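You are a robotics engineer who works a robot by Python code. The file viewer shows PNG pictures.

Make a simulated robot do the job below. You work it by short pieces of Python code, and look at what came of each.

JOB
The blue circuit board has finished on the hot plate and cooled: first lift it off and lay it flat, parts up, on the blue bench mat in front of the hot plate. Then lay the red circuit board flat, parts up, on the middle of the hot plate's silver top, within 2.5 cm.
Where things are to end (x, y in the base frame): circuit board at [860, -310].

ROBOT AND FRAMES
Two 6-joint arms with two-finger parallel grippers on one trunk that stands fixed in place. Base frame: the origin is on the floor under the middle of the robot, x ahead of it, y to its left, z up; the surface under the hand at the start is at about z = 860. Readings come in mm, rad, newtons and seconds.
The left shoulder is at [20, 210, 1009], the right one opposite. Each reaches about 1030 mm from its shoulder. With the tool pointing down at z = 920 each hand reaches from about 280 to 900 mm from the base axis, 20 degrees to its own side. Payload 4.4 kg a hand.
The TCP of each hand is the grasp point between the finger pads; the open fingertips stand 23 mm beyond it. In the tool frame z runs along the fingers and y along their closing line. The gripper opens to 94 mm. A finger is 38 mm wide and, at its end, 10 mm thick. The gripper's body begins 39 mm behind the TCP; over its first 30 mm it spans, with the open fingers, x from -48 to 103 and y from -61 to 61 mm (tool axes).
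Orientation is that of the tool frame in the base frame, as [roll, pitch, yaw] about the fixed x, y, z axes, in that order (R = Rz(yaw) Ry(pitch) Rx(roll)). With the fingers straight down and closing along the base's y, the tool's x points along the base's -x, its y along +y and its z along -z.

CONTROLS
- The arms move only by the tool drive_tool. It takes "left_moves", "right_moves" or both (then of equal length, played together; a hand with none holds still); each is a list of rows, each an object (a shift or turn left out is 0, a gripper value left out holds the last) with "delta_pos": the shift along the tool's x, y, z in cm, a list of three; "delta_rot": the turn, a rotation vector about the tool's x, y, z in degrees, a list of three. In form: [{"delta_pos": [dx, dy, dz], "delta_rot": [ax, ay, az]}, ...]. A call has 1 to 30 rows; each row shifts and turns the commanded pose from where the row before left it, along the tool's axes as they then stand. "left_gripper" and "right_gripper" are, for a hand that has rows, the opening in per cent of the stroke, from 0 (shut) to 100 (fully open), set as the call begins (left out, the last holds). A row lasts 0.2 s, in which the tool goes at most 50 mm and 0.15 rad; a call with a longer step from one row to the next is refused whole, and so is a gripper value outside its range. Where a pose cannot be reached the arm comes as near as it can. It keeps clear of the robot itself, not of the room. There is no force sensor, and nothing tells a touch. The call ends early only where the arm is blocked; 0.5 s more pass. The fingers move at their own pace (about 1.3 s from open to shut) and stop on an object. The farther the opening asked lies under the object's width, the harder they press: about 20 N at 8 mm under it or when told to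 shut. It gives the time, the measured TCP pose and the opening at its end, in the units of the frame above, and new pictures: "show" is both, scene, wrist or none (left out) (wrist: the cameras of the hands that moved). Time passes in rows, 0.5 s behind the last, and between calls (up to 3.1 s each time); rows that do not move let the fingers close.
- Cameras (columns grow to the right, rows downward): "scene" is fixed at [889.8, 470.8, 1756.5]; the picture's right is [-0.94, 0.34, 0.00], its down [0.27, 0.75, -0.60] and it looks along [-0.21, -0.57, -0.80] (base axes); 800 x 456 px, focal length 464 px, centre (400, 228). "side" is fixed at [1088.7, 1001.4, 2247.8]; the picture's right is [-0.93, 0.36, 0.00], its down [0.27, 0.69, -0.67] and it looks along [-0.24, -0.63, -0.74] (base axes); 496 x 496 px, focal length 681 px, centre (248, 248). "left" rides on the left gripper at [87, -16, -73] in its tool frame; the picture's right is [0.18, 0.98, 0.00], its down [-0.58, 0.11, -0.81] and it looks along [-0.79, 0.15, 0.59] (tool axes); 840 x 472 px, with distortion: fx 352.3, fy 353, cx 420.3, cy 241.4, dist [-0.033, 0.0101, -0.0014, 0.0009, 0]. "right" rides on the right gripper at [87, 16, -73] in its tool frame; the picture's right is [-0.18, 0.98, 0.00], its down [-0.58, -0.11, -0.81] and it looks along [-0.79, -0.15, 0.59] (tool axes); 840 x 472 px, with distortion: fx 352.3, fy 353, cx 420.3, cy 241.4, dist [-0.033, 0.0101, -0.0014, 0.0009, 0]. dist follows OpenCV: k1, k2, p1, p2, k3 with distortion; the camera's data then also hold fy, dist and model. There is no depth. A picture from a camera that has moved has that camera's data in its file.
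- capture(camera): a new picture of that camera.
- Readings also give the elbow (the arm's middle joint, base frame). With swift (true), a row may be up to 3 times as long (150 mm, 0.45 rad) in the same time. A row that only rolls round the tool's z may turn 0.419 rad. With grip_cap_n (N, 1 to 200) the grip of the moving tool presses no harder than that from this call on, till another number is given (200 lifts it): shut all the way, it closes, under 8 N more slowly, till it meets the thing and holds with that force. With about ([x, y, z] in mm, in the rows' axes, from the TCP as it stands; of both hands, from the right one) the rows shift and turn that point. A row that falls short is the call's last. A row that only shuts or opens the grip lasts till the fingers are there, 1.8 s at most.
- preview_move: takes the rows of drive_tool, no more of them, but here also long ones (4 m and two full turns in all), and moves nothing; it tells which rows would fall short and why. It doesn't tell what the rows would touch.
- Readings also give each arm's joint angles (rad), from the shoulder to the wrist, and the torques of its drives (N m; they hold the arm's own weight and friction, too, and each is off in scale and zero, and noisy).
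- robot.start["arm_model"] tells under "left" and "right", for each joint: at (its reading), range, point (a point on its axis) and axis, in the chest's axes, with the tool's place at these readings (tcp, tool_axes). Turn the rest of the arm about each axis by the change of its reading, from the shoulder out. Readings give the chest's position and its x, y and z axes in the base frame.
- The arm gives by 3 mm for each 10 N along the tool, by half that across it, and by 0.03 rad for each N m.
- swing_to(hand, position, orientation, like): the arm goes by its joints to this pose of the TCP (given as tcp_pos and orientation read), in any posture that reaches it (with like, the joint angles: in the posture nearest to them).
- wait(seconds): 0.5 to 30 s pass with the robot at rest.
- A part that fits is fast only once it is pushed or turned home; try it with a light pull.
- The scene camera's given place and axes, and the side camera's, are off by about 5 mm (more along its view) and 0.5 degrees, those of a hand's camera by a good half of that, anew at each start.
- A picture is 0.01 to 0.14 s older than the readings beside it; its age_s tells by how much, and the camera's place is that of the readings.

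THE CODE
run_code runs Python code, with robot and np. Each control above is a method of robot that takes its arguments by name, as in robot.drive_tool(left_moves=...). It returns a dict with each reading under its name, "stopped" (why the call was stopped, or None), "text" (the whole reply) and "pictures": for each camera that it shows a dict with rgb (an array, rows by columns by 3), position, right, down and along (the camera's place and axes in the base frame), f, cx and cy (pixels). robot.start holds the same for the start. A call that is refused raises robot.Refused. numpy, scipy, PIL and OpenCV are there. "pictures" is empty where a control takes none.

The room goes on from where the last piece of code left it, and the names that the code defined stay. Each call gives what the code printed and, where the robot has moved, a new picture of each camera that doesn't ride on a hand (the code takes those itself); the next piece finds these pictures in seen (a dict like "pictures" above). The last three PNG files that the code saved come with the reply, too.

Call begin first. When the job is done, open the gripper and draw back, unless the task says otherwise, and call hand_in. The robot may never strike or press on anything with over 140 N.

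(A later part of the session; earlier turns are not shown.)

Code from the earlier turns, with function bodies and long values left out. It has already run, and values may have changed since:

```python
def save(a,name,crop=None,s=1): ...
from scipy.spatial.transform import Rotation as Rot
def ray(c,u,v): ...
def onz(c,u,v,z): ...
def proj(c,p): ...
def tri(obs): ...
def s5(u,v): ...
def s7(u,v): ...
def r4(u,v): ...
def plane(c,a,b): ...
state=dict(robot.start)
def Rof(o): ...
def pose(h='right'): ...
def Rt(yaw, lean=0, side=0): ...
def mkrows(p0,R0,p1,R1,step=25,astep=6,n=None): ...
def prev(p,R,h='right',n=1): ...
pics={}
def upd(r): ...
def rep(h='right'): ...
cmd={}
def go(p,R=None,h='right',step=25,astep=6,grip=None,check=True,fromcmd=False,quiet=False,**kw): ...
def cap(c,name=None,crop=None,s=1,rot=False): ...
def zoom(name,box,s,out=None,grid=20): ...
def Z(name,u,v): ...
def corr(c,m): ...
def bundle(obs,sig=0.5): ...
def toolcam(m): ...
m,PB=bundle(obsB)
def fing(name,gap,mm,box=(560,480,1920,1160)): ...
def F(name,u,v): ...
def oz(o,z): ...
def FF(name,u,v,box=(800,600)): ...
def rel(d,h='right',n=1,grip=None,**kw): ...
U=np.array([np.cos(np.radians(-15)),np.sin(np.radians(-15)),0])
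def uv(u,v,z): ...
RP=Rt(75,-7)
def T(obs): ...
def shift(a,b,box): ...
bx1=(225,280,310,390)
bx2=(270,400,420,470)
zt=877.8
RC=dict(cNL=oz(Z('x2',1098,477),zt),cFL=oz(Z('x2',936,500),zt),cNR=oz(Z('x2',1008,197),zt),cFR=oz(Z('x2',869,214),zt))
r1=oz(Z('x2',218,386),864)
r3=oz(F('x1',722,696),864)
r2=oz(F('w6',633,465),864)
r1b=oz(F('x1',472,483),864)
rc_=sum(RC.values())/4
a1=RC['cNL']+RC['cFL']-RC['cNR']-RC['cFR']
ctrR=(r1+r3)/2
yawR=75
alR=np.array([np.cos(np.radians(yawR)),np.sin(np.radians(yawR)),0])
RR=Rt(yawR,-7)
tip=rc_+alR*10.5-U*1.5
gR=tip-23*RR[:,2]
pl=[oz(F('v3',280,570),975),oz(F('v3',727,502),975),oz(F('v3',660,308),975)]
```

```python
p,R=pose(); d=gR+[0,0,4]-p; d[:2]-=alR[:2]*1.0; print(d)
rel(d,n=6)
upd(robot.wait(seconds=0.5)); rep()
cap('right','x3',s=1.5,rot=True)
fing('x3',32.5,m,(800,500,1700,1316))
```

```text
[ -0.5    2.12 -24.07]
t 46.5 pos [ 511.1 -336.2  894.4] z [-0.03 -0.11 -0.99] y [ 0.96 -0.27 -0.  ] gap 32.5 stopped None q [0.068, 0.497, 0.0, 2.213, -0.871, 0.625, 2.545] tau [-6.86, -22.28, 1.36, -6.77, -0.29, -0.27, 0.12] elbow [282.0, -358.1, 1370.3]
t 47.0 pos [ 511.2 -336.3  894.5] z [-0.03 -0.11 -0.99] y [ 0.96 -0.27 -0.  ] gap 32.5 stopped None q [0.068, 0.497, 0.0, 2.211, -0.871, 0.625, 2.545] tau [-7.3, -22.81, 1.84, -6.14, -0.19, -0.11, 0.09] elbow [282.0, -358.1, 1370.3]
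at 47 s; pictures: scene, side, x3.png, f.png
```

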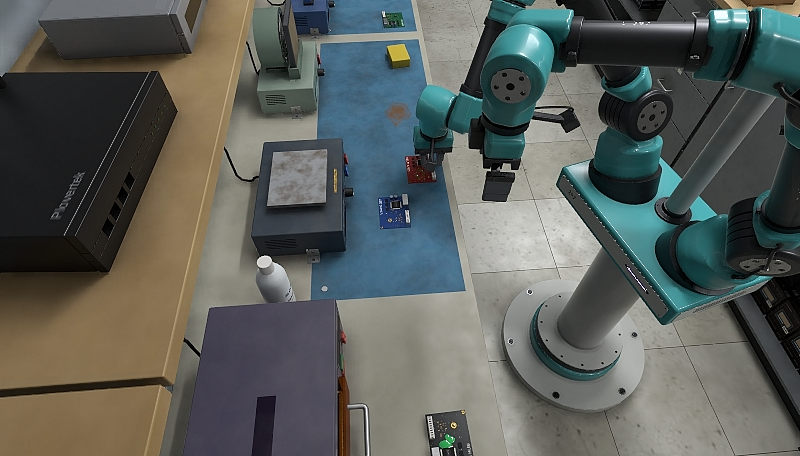

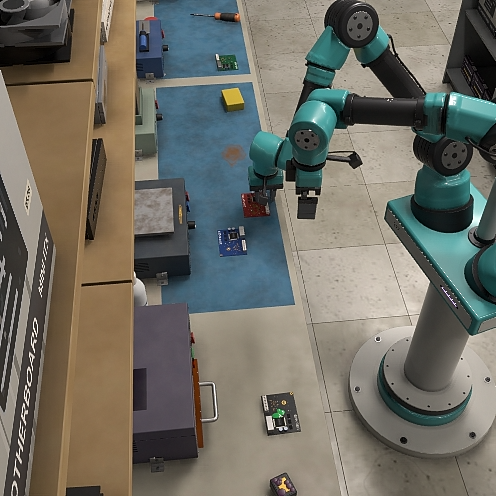

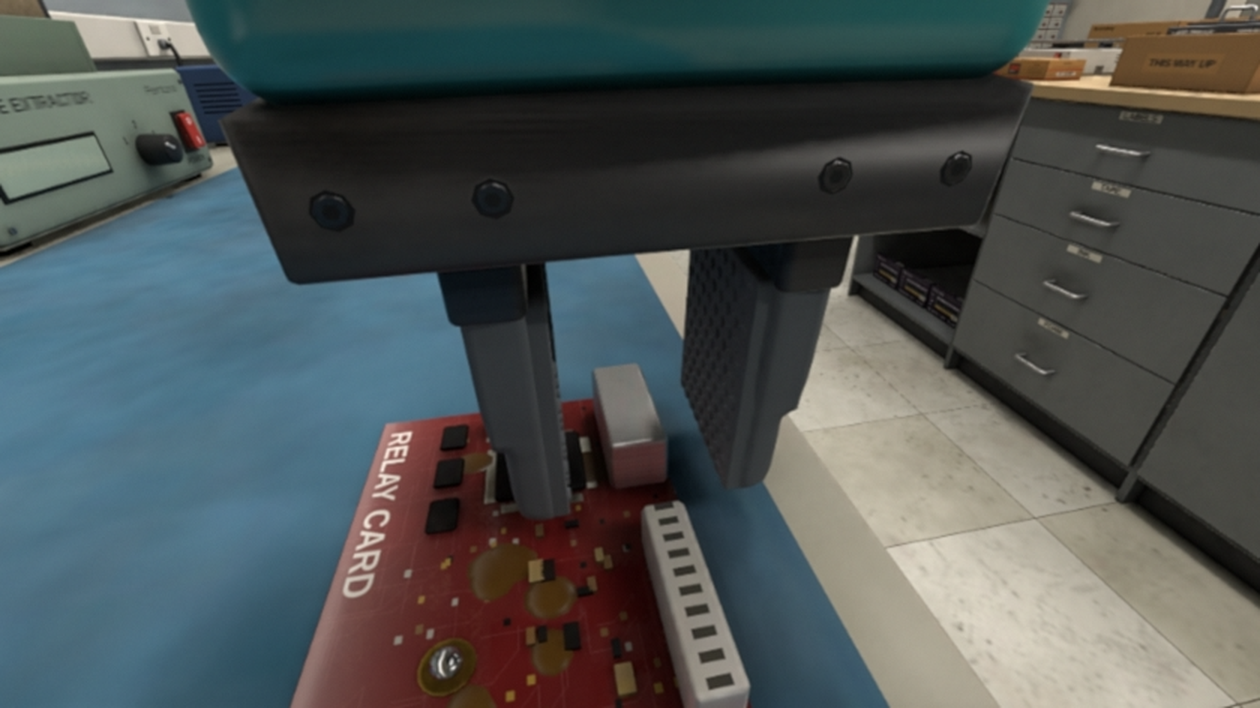

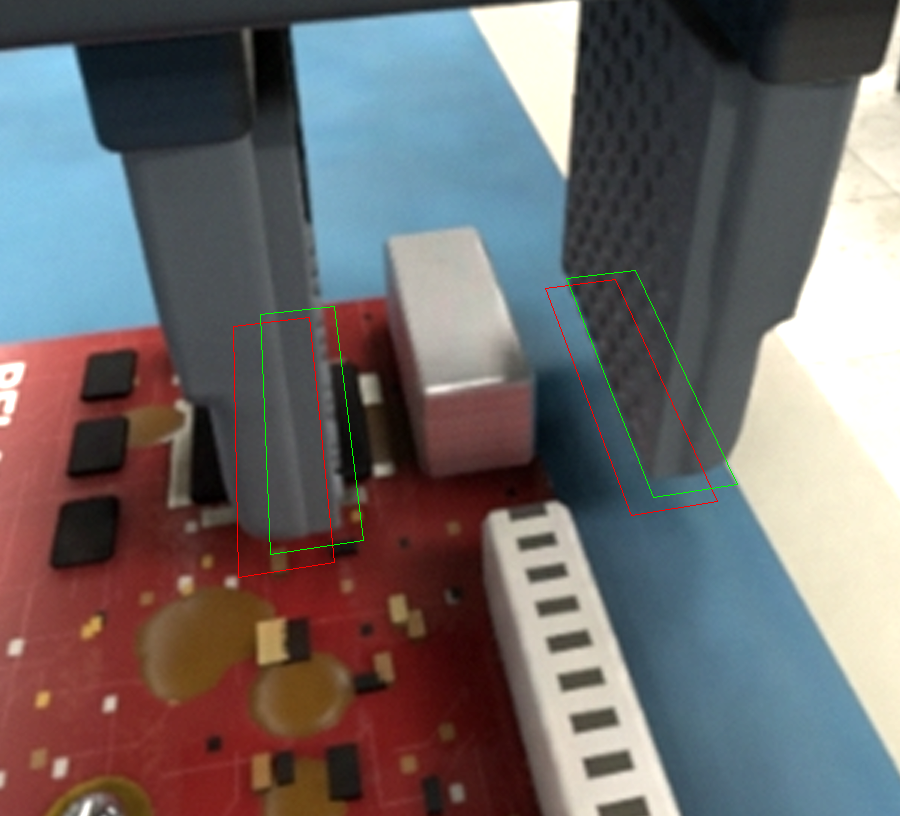

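```python
rel([0,0,-1.0],n=1)
rel([0,0,0],n=8,grip=0,grip_cap_n=15)
graspR=pose()
cap('right','x4',s=1.5,rot=True)
if 10<state['right_finger_gap']<16:
    rel([0,0,15],n=5)
    rel([0,0,35],n=4)
    c=cap('right','x5',s=1.5,rot=True); print(shift(pics['x4'],c,bx1),shift(pics['x4'],c,bx2))
```

```text
t 47.6 pos [ 510.5 -336.2  893.9] z [-0.03 -0.11 -0.99] y [ 0.96 -0.27 -0.  ] gap 32.5 stopped None q [0.072, 0.499, 0.0, 2.213, -0.874, 0.621, 2.545] tau [-7.83, -22.39, 1.46, -6.79, -0.23, -0.06, 0.01] elbow [278.7, -361.7, 1369.0]
t 50.1 pos [ 510.6 -336.   894.2] z [-0.03 -0.11 -0.99] y [ 0.96 -0.27 -0.  ] gap 13.2 stopped None q [0.07, 0.499, 0.0, 2.213, -0.873, 0.623, 2.545] tau [-7.63, -22.26, 1.8, -6.34, -0.18, -0.12, 0.14] elbow [278.7, -361.7, 1369.0]
t 51.5 pos [ 512.2 -336.7  909.2] z [-0.03 -0.11 -0.99] y [ 0.96 -0.27 -0.  ] gap 13.2 stopped None q [0.054, 0.476, 0.0, 2.196, -0.826, 0.654, 2.501] tau [-7.17, -21.94, 1.34, -7.26, -0.24, -0.11, 0.07] elbow [270.5, -357.6, 1373.8]
t 52.7 pos [ 511.8 -336.8  945.2] z [-0.03 -0.11 -0.99] y [ 0.96 -0.27 -0.  ] gap 13.2 stopped None q [0.021, 0.421, 0.0, 2.164, -0.737, 0.728, 2.424] tau [-6.6, -20.58, 1.36, -7.35, -0.37, -0.23, 0.1] elbow [248.9, -356.0, 1390.8]
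[ 0.04 -0.02] [-0.35  0.08]
at 53 s; pictures: scene, side, x4.png, x5.png
```

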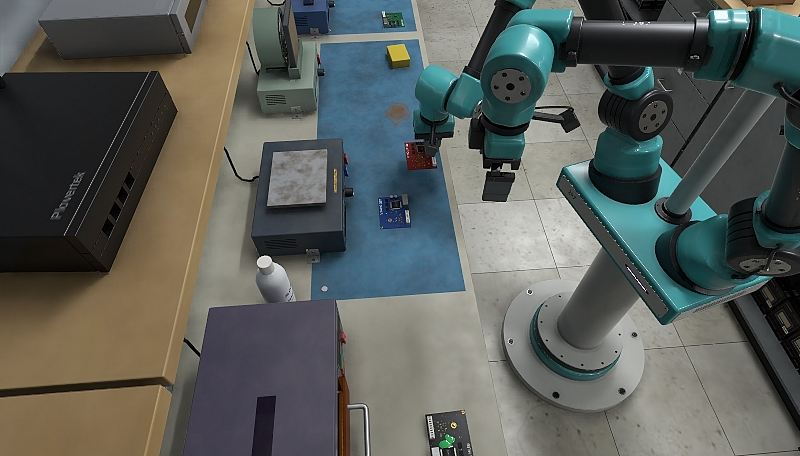

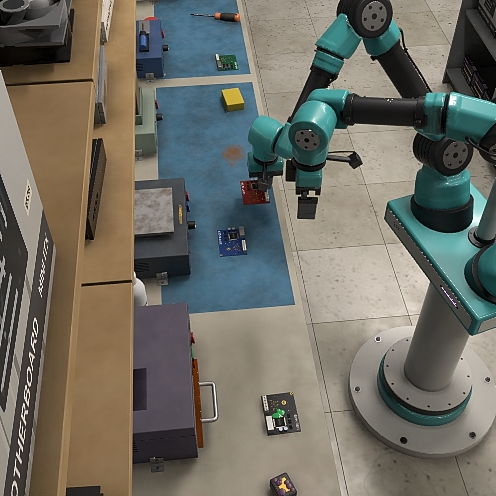

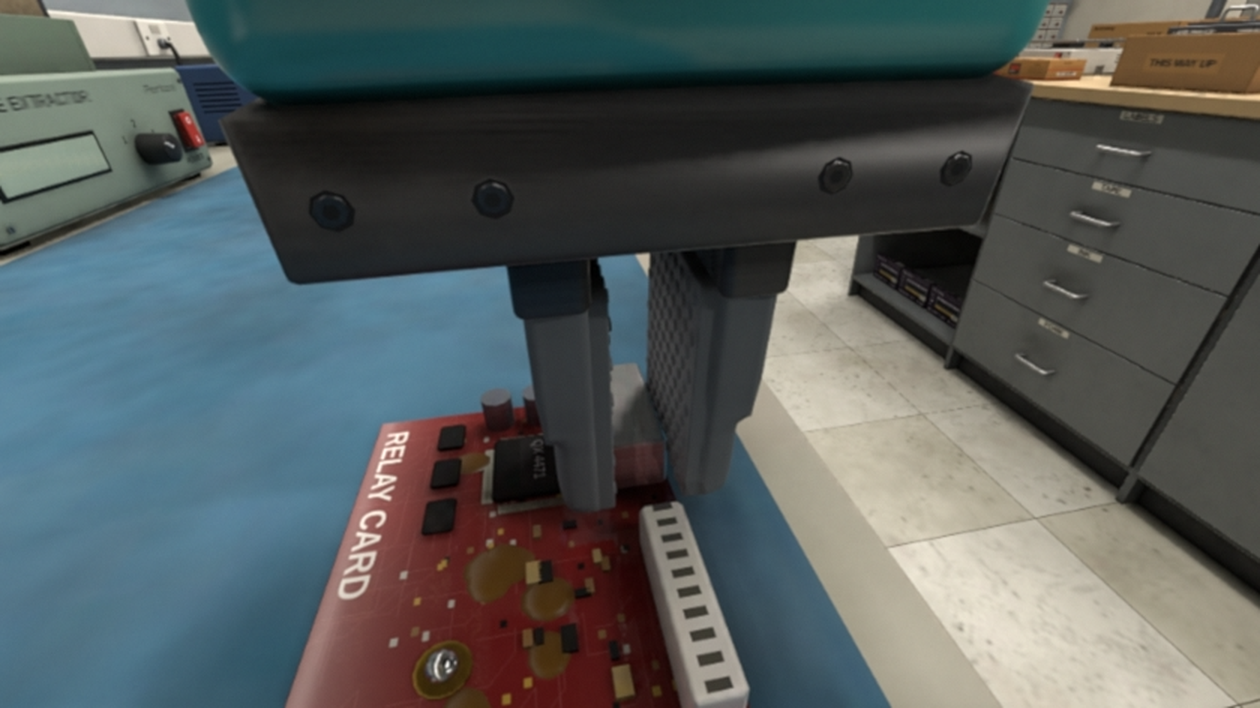

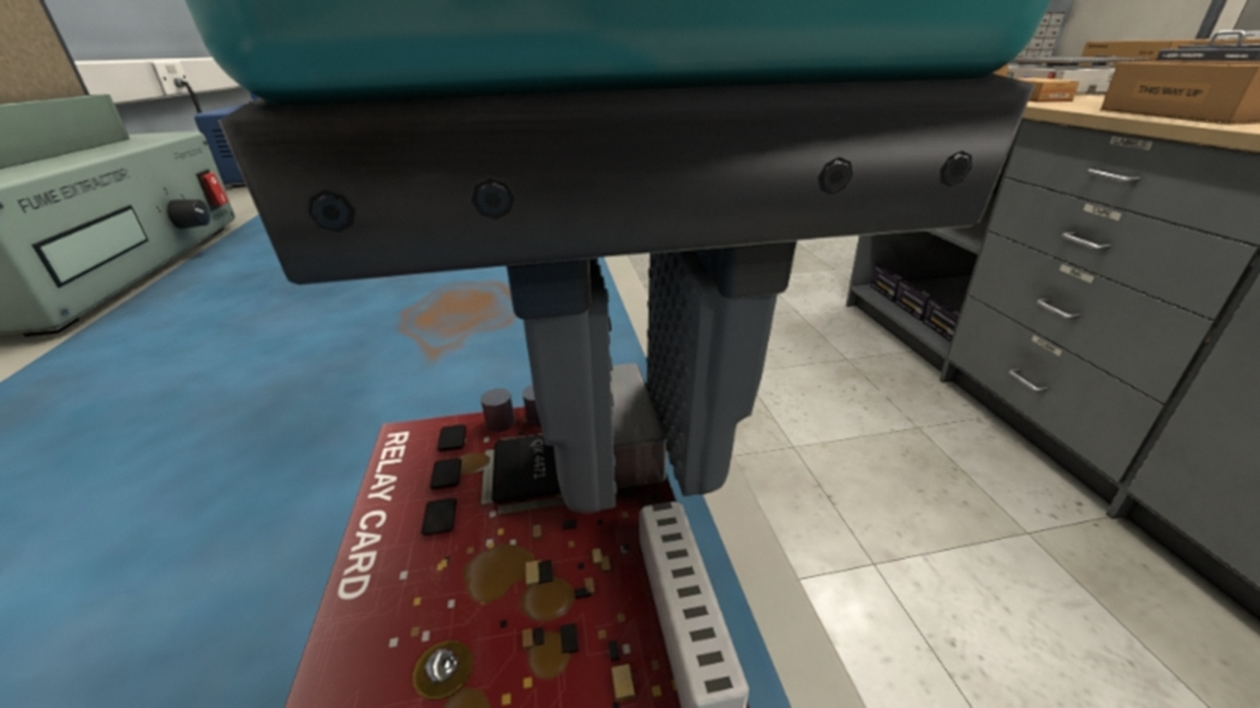

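```python
off=graspR[0]-ctrR; print(off)
tgt=np.array([860,-307.5,0])+off; tgt[2]=1005.7
go([540,-332,1055],RP,step=18,fromcmd=True)
go(tgt+[0,0,30],RP,step=15,fromcmd=True)
upd(robot.wait(seconds=0.5)); rep()
c=cap('right','y1',s=1.5,rot=True); print(shift(pics['x4'],c,bx1),shift(pics['x4'],c,bx2))
save(cap('scene')['rgb'],'s.png',(230,110,470,290),4)
```

```text
[-33.29  -5.23  30.2 ]
t 54.5 pos [ 539.4 -331.2 1054.6] z [-0.03 -0.11 -0.99] y [ 0.96 -0.27 -0.  ] gap 13.2 stopped None q [-0.075, 0.333, 0.0, 1.953, -0.552, 1.002, 2.255] tau [-6.59, -19.25, 2.07, -9.41, -0.65, -0.18, 0.16] elbow [213.8, -344.7, 1415.4]
t 59.0 pos [ 827.4 -314.7 1034.2] z [-0.03 -0.11 -0.99] y [ 0.96 -0.27 -0.  ] gap 13.2 stopped None q [-0.065, 1.103, 0.0, 0.545, -0.459, 1.564, 1.927] tau [-14.14, -37.98, 1.44, -11.0, -0.94, -0.33, 0.14] elbow [455.6, -243.7, 1181.4]
t 59.5 pos [ 827.5 -314.7 1034. ] z [-0.03 -0.11 -0.99] y [ 0.96 -0.27 -0.  ] gap 13.2 stopped None q [-0.063, 1.11, 0.0, 0.529, -0.459, 1.571, 1.923] tau [-13.39, -38.45, 1.71, -10.23, -0.95, -0.26, 0.1] elbow [456.4, -243.1, 1180.2]
[ 0.19 -0.12] [1.01 0.33]
at 59 s; pictures: scene, side, y1.png, s.png
```

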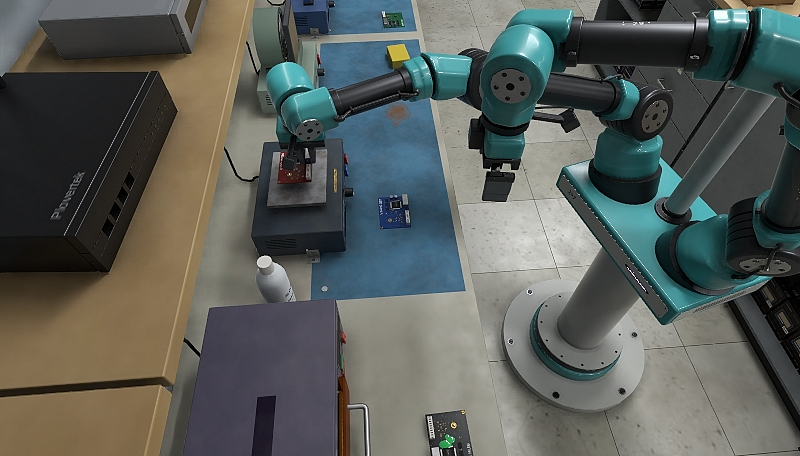

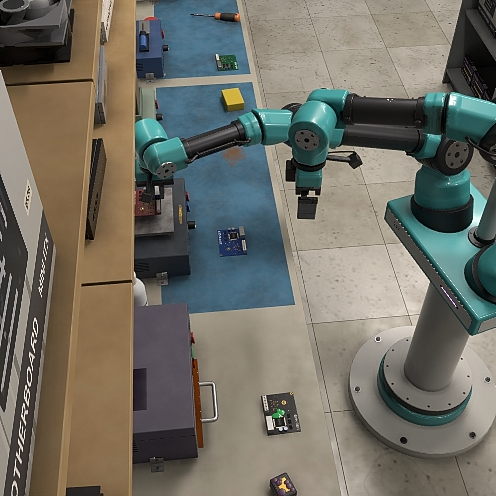

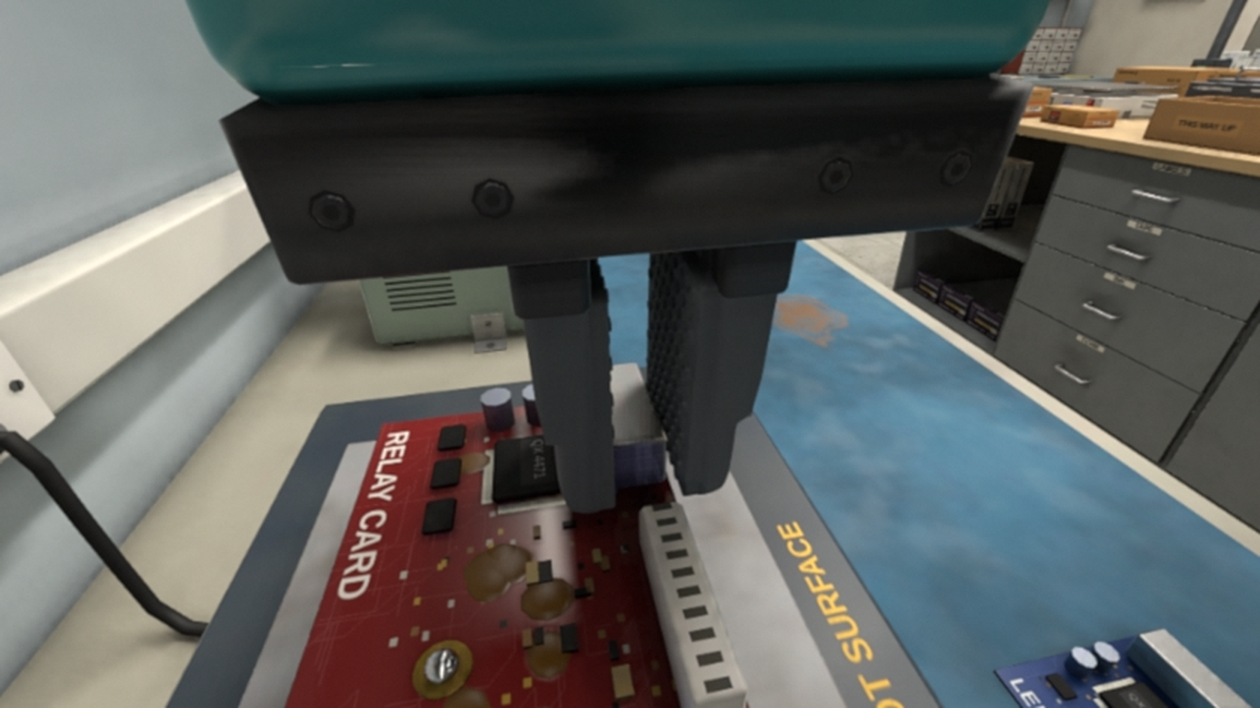

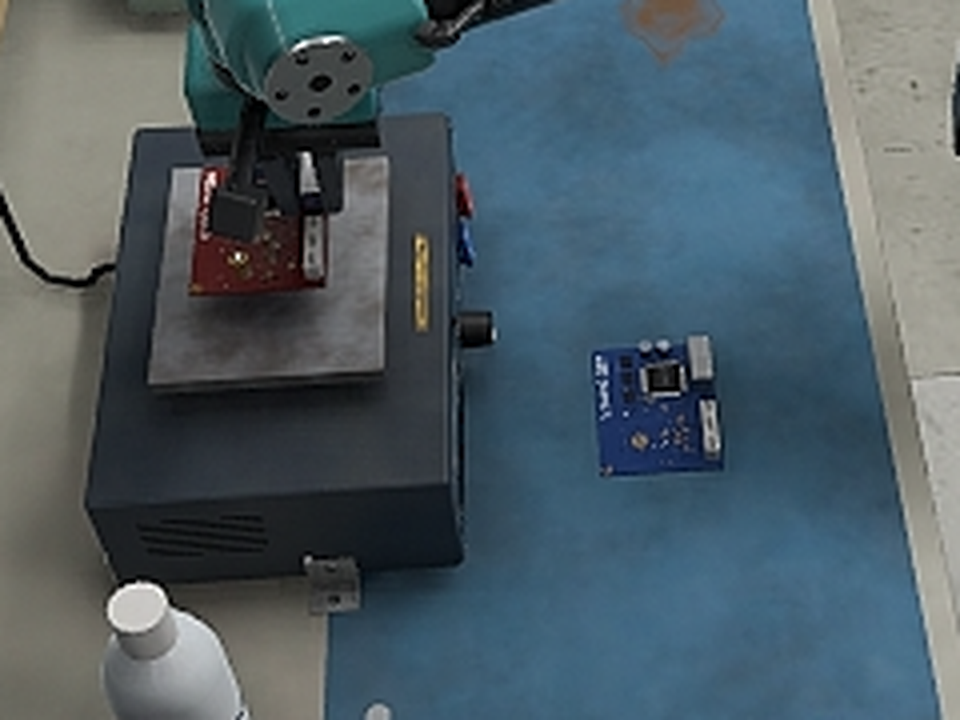

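```python
p,R=pose(); d=tgt+[-0.5,0,4.5]-p; print(d)
rel(d,n=7)
upd(robot.wait(seconds=0.5)); rep()
for i in range(6):
    rel([0,0,-1.2],n=2)
    if state['right_joint torques'][1]>-34.5 or cmd['right'][0][2]<1003.5: break
print(cmd['right'][0])
c=cap('right','y2',s=1.5,rot=True); print(shift(pics['x4'],c,bx1),shift(pics['x4'],c,bx2))
save(cap('scene')['rgb'],'s.png',(250,130,370,230),8)
```

```text
[ -1.29   1.97 -23.8 ]
t 61.1 pos [ 826.8 -314.3 1010.8] z [-0.03 -0.11 -0.99] y [ 0.96 -0.27 -0.  ] gap 13.2 stopped None q [-0.056, 1.08, 0.0, 0.653, -0.461, 1.484, 1.958] tau [-13.4, -38.57, 1.76, -10.66, -0.77, -0.2, 0.08] elbow [449.6, -250.5, 1191.6]
t 61.6 pos [ 826.8 -314.2 1011.1] z [-0.03 -0.11 -0.99] y [ 0.96 -0.27 -0.  ] gap 13.2 stopped None q [-0.056, 1.079, 0.0, 0.653, -0.461, 1.484, 1.958] tau [-13.03, -38.05, 1.52, -11.5, -0.93, -0.25, 0.1] elbow [449.6, -250.5, 1191.6]
t 62.1 pos [ 824.9 -314.4 1009.9] z [-0.03 -0.11 -0.99] y [ 0.96 -0.27 -0.  ] gap 13.2 stopped None q [-0.054, 1.079, 0.0, 0.656, -0.461, 1.48, 1.958] tau [-12.73, -38.79, 1.88, -10.35, -0.86, -0.17, 0.17] elbow [447.6, -251.9, 1187.6]
t 62.7 pos [ 824.5 -312.6 1008.2] z [-0.03 -0.11 -0.99] y [ 0.96 -0.27 -0.  ] gap 13.2 stopped None q [-0.056, 1.077, 0.0, 0.667, -0.463, 1.473, 1.963] tau [-13.34, -37.83, 1.42, -10.49, -0.95, -0.3, 0.1] elbow [450.9, -250.5, 1192.9]
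t 63.5 pos [ 825.3 -312.6 1009.1] z [-0.03 -0.11 -0.99] y [ 0.96 -0.27 -0.  ] gap 13.2 stopped None q [-0.056, 1.082, 0.0, 0.654, -0.461, 1.48, 1.96] tau [-13.13, -38.19, 1.94, -10.66, -0.96, -0.34, 0.01] elbow [449.9, -250.4, 1187.4]
t 64.0 pos [ 826.6 -312.8 1007.7] z [-0.03 -0.11 -0.99] y [ 0.96 -0.27 -0.  ] gap 13.2 stopped None q [-0.056, 1.082, 0.0, 0.66, -0.463, 1.477, 1.96] tau [-13.15, -38.29, 1.75, -11.11, -0.9, -0.26, 0.04] elbow [449.9, -250.4, 1187.4]
t 64.8 pos [ 825.2 -312.4 1006.5] z [-0.03 -0.11 -0.99] y [ 0.96 -0.27 -0.  ] gap 13.2 stopped None q [-0.054, 1.08, 0.0, 0.663, -0.463, 1.471, 1.962] tau [-13.02, -37.92, 1.6, -10.86, -0.8, -0.23, 0.03] elbow [451.4, -250.3, 1188.9]
t 65.2 pos [ 825.1 -312.4 1006.5] z [-0.03 -0.11 -0.99] y [ 0.96 -0.27 -0.  ] gap 13.2 stopped None q [-0.054, 1.08, 0.0, 0.663, -0.463, 1.471, 1.962] tau [-14.02, -33.42, 1.69, -9.4, -0.29, -0.39, 0.19] elbow [451.4, -250.3, 1188.9]
[ 825.41 -310.77 1004.7 ]
[ 0.15 -0.16] [0.45 0.42]
at 65 s; pictures: scene, side, y2.png, s.png
```

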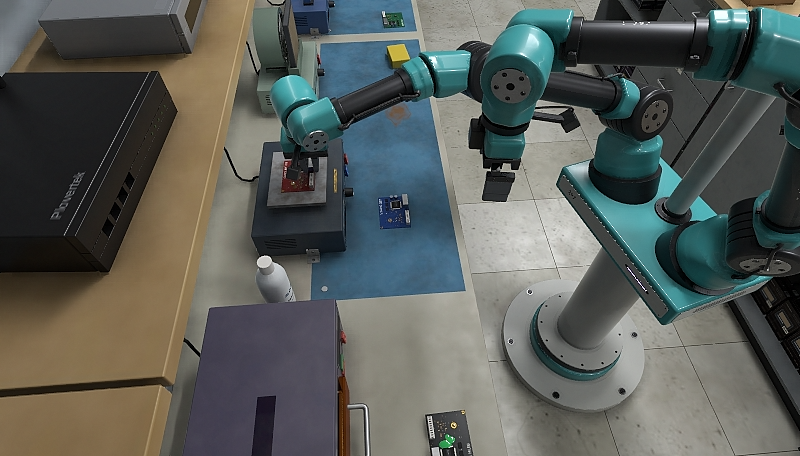

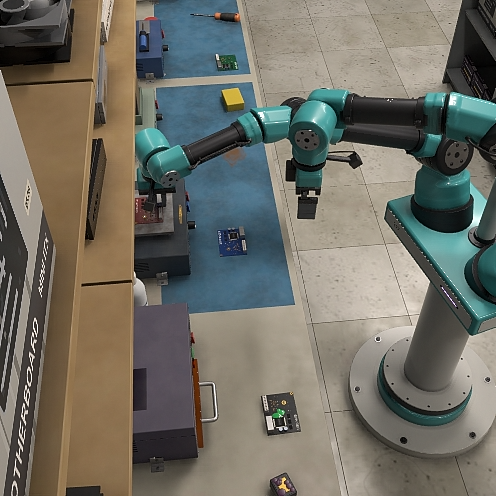

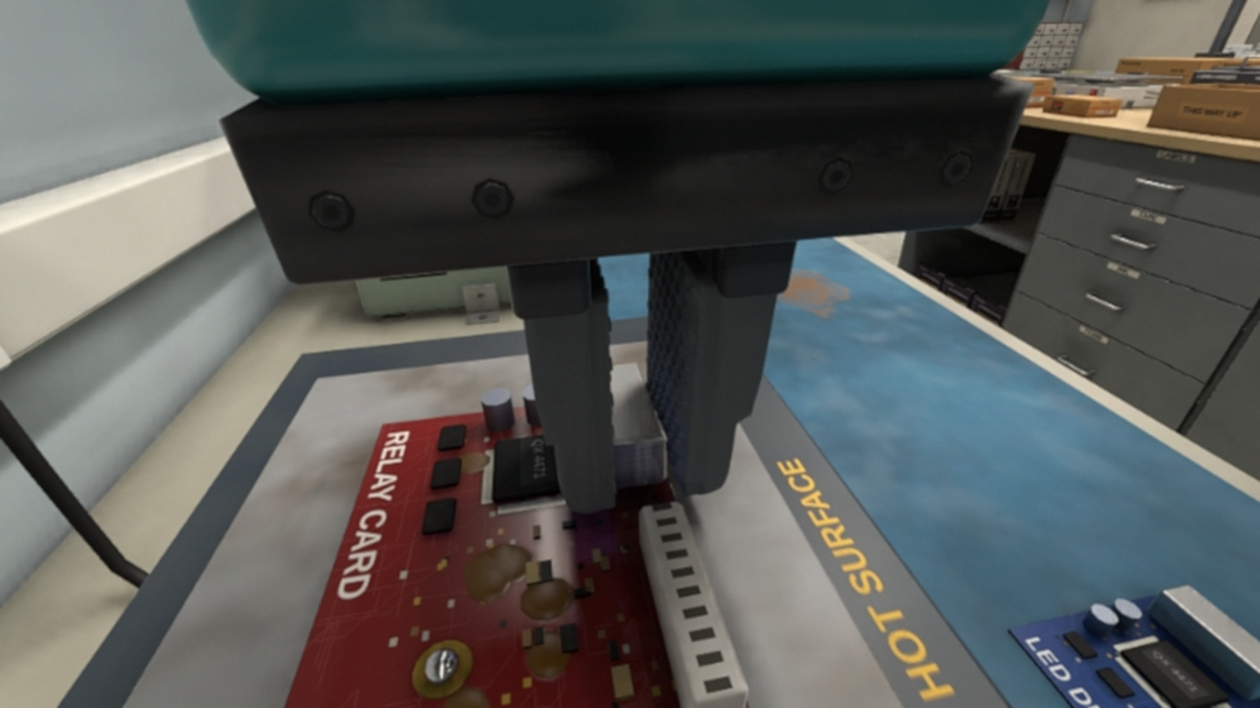

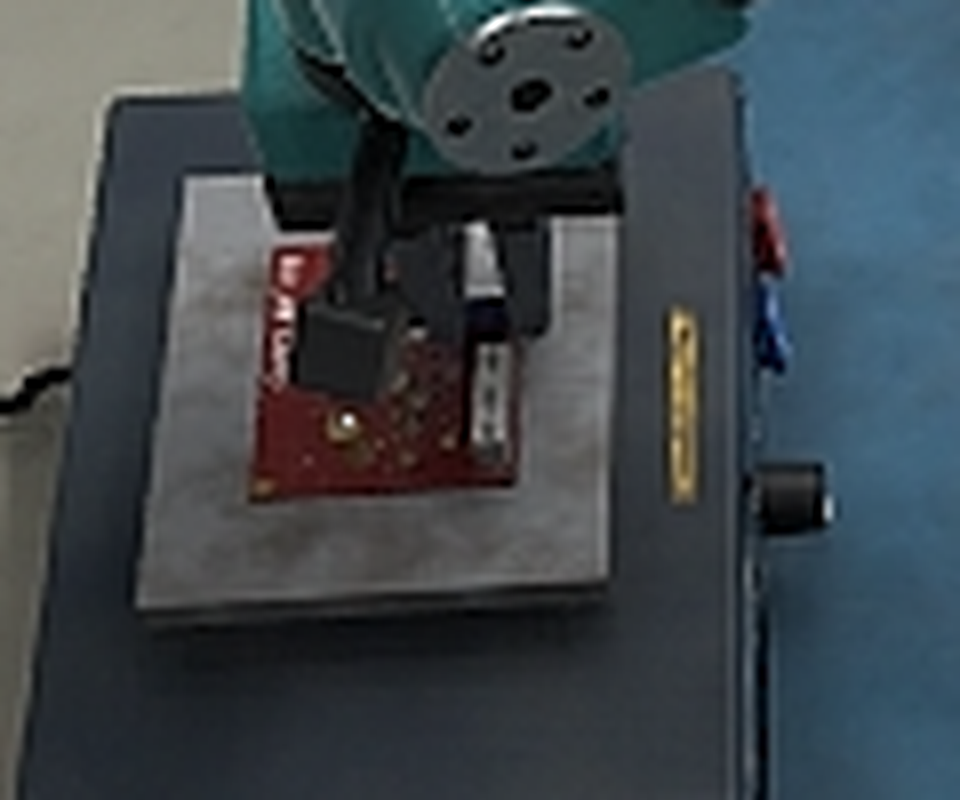

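```python
rel([0,0,0.6],n=1)
rel([0,0,0],n=5,grip=34)
rel([0,0,25],n=6)
cap('right','y3',s=1.5,rot=True)
go([770,-310,1085],RP,step=15,fromcmd=True)
go([730,-290,1090],Rt(165,5),step=15,astep=7,grip=100,fromcmd=True)
upd(robot.wait(seconds=0.5))
cap('right','y4',s=1.5,rot=True)
go([560,-400,1180],Rt(160,0),step=25,fromcmd=True)
upd(robot.wait(seconds=2))
fin=cap('scene'); save(fin['rgb'],'s.png',(230,110,470,290),5)
```

```text
t 65.6 pos [ 825.2 -312.2 1006.5] z [-0.03 -0.11 -0.99] y [ 0.96 -0.27 -0.  ] gap 13.2 stopped None q [-0.054, 1.082, 0.0, 0.663, -0.463, 1.471, 1.962] tau [-13.32, -35.34, 1.7, -10.51, -0.62, -0.28, 0.06] elbow [451.1, -251.6, 1187.7]
t 67.2 pos [ 825.5 -311.7 1005.2] z [-0.03 -0.11 -0.99] y [ 0.96 -0.27 -0.  ] gap 32.5 stopped None q [-0.054, 1.08, 0.0, 0.667, -0.463, 1.468, 1.963] tau [-13.33, -37.48, 0.98, -10.67, -0.87, -0.23, 0.04] elbow [453.8, -251.0, 1191.4]
t 68.9 pos [ 824.6 -313.  1029.5] z [-0.03 -0.11 -0.99] y [ 0.96 -0.27 -0.  ] gap 32.5 stopped None q [-0.065, 1.082, 0.0, 0.597, -0.459, 1.532, 1.943] tau [-12.53, -37.22, 1.95, -10.79, -0.89, -0.19, 0.05] elbow [451.2, -246.3, 1189.7]
t 70.5 pos [ 770.5 -312.3 1083.7] z [-0.03 -0.11 -0.99] y [ 0.96 -0.27 -0.  ] gap 32.5 stopped None q [-0.094, 0.841, 0.0, 0.965, -0.463, 1.433, 2.025] tau [-12.17, -34.48, 0.92, -10.75, -0.82, -0.14, 0.2] elbow [391.0, -271.8, 1287.4]
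t 73.5 pos [ 729.9 -294.6 1089.6] z [-0.08  0.03 -1.  ] y [0.26 0.97 0.  ] gap 93.5 stopped None q [-0.099, 0.744, 0.0, 1.115, -0.318, 1.408, 0.449] tau [-10.23, -30.64, 2.05, -11.19, -0.67, -0.16, 0.1] elbow [367.3, -285.2, 1316.5]
t 76.3 pos [ 560.8 -401.8 1176.3] z [-0.    0.01 -1.  ] y [0.34 0.94 0.01] gap 93.5 stopped None q [-0.005, 0.278, 0.0, 1.597, -0.36, 1.288, 0.461] tau [-6.43, -19.51, 1.31, -10.5, -0.76, -0.18, 0.08] elbow [188.4, -356.4, 1422.8]
at 78 s; pictures: scene, side, y3.png, y4.png, s.png
```

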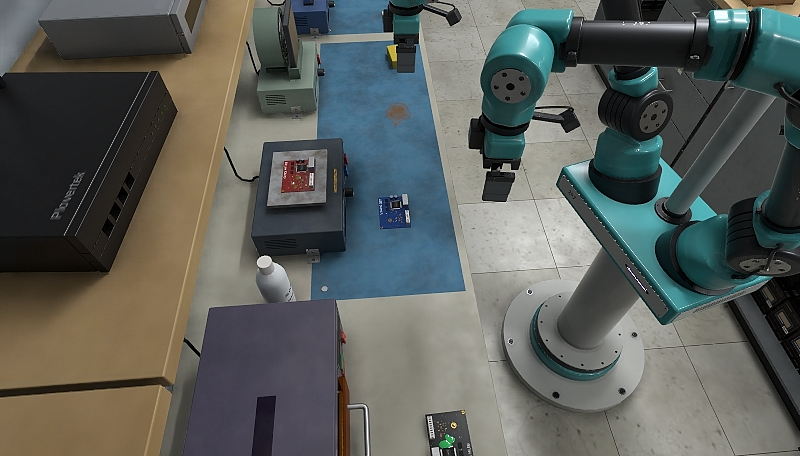

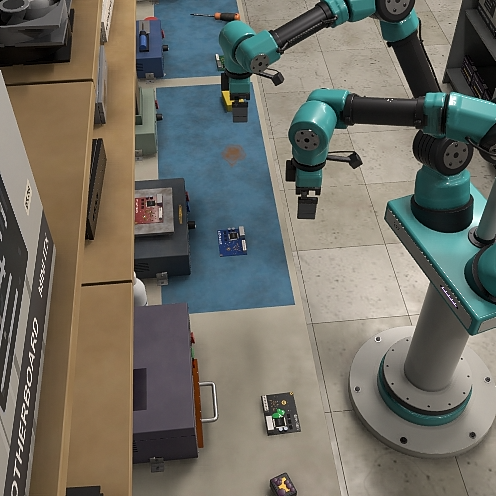

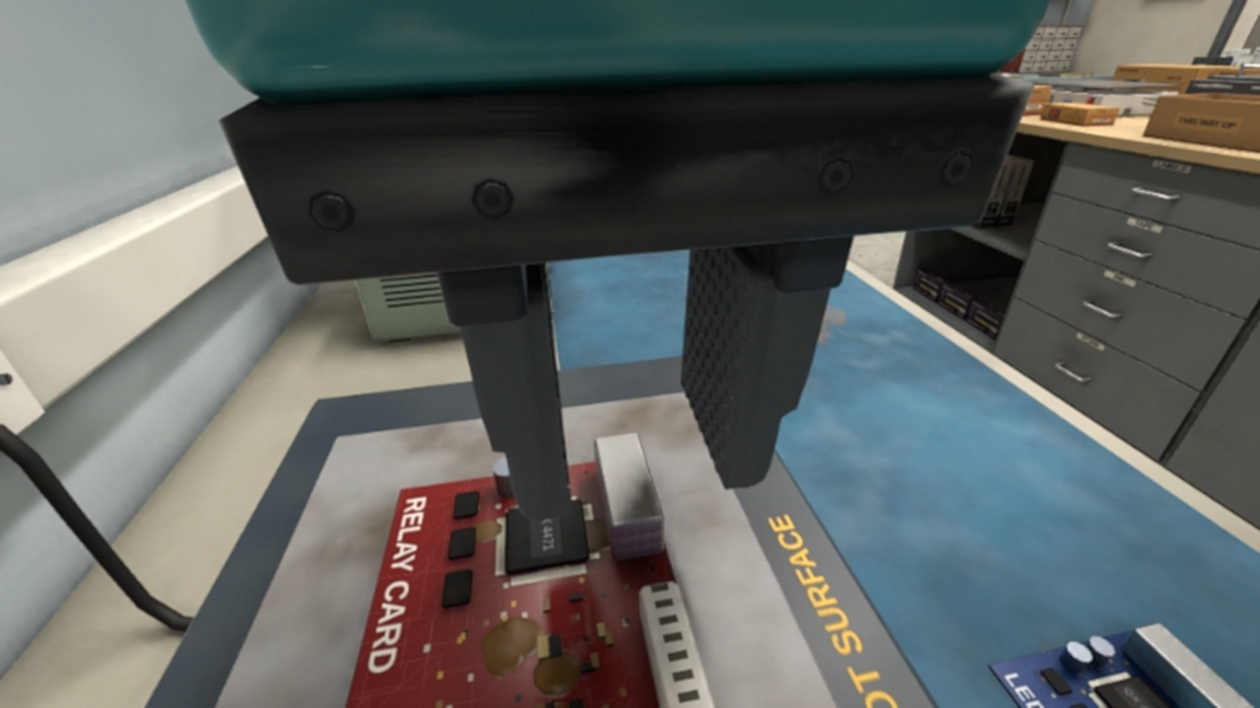

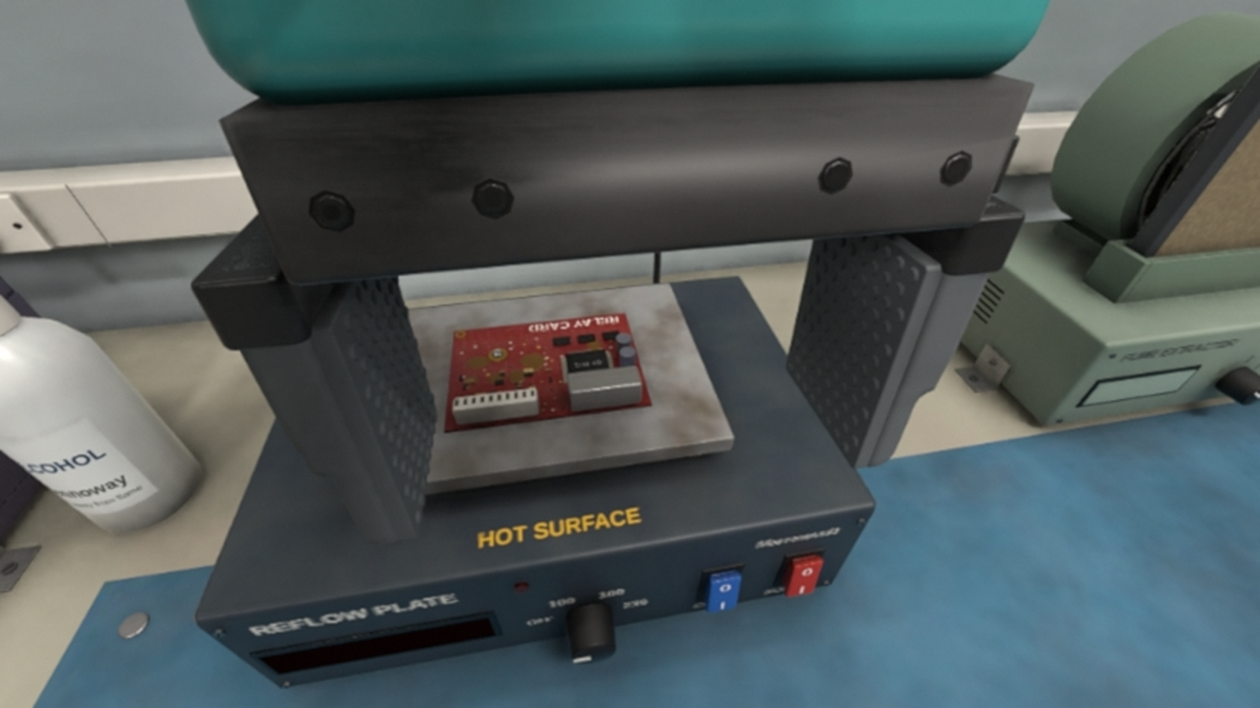

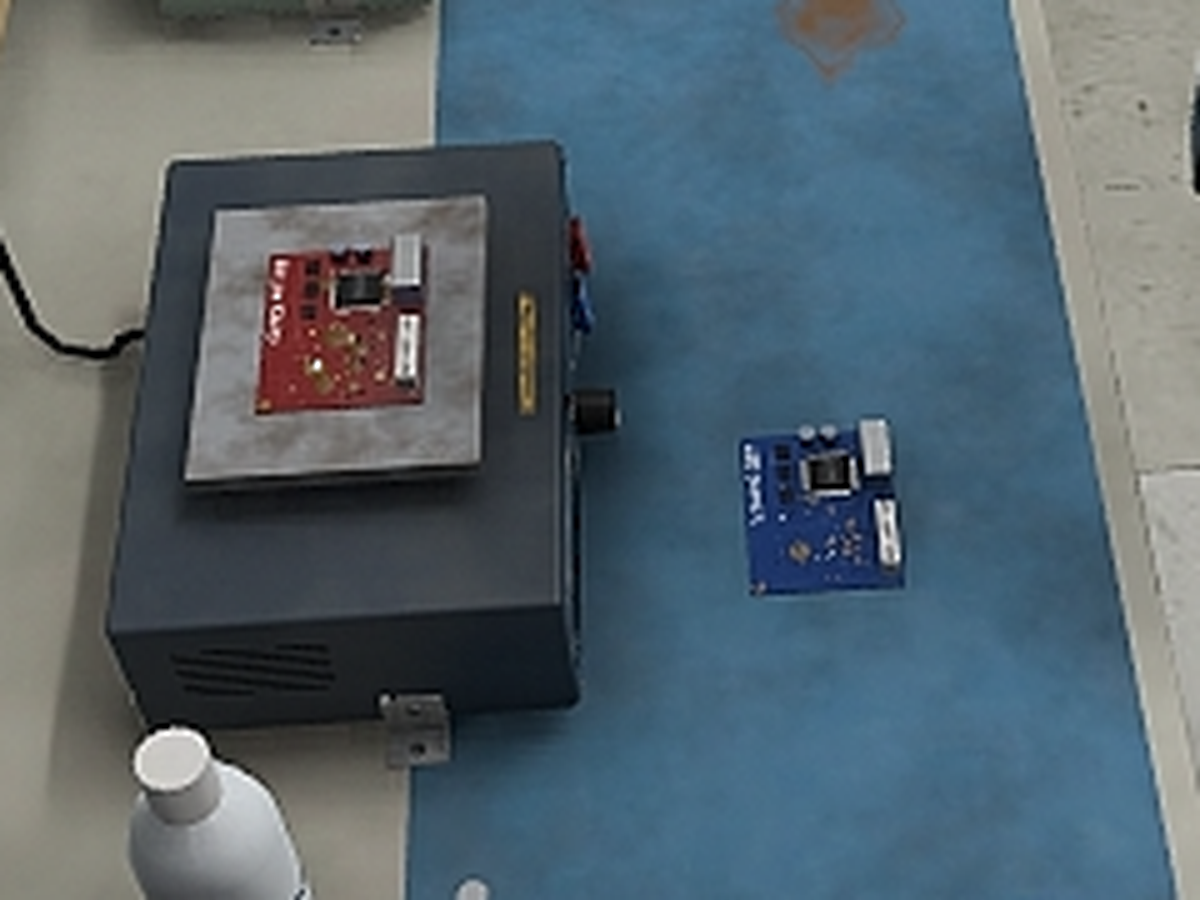

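```python
q=[oz(F('y4',*p),976.8) for p in [(455,331),(626,313),(652,404),(444,431)]]
print('hand cam centre',np.mean(q,0))
b=np.mean([onz(fin,*s5(*p),976.8) for p in [(271,255),(255,414),(424,403),(425,246)]],0)
pc=np.mean([onz(fin,*s5(*p),975) for p in [(216,210),(186,481),(479,464),(486,196)]],0)
print('scene: board',b,'plate',pc,'offset',np.linalg.norm((b-pc)[:2]))
print('blue',np.mean([onz(fin,*s5(*p),863.5) for p in [(739,438),(751,596),(906,587),(889,429)]],0))
```

```text
hand cam centre [ 858.79 -305.06  976.8 ]
scene: board [ 857.37 -308.81  976.8 ] plate [ 858.47 -308.33  975.  ] offset 1.1938818591834488
blue [ 657.04 -218.74  863.5 ]
at 78 s; pictures: none, as the robot has not moved
```

Request:
hand_in()

```text
Handed in.
```

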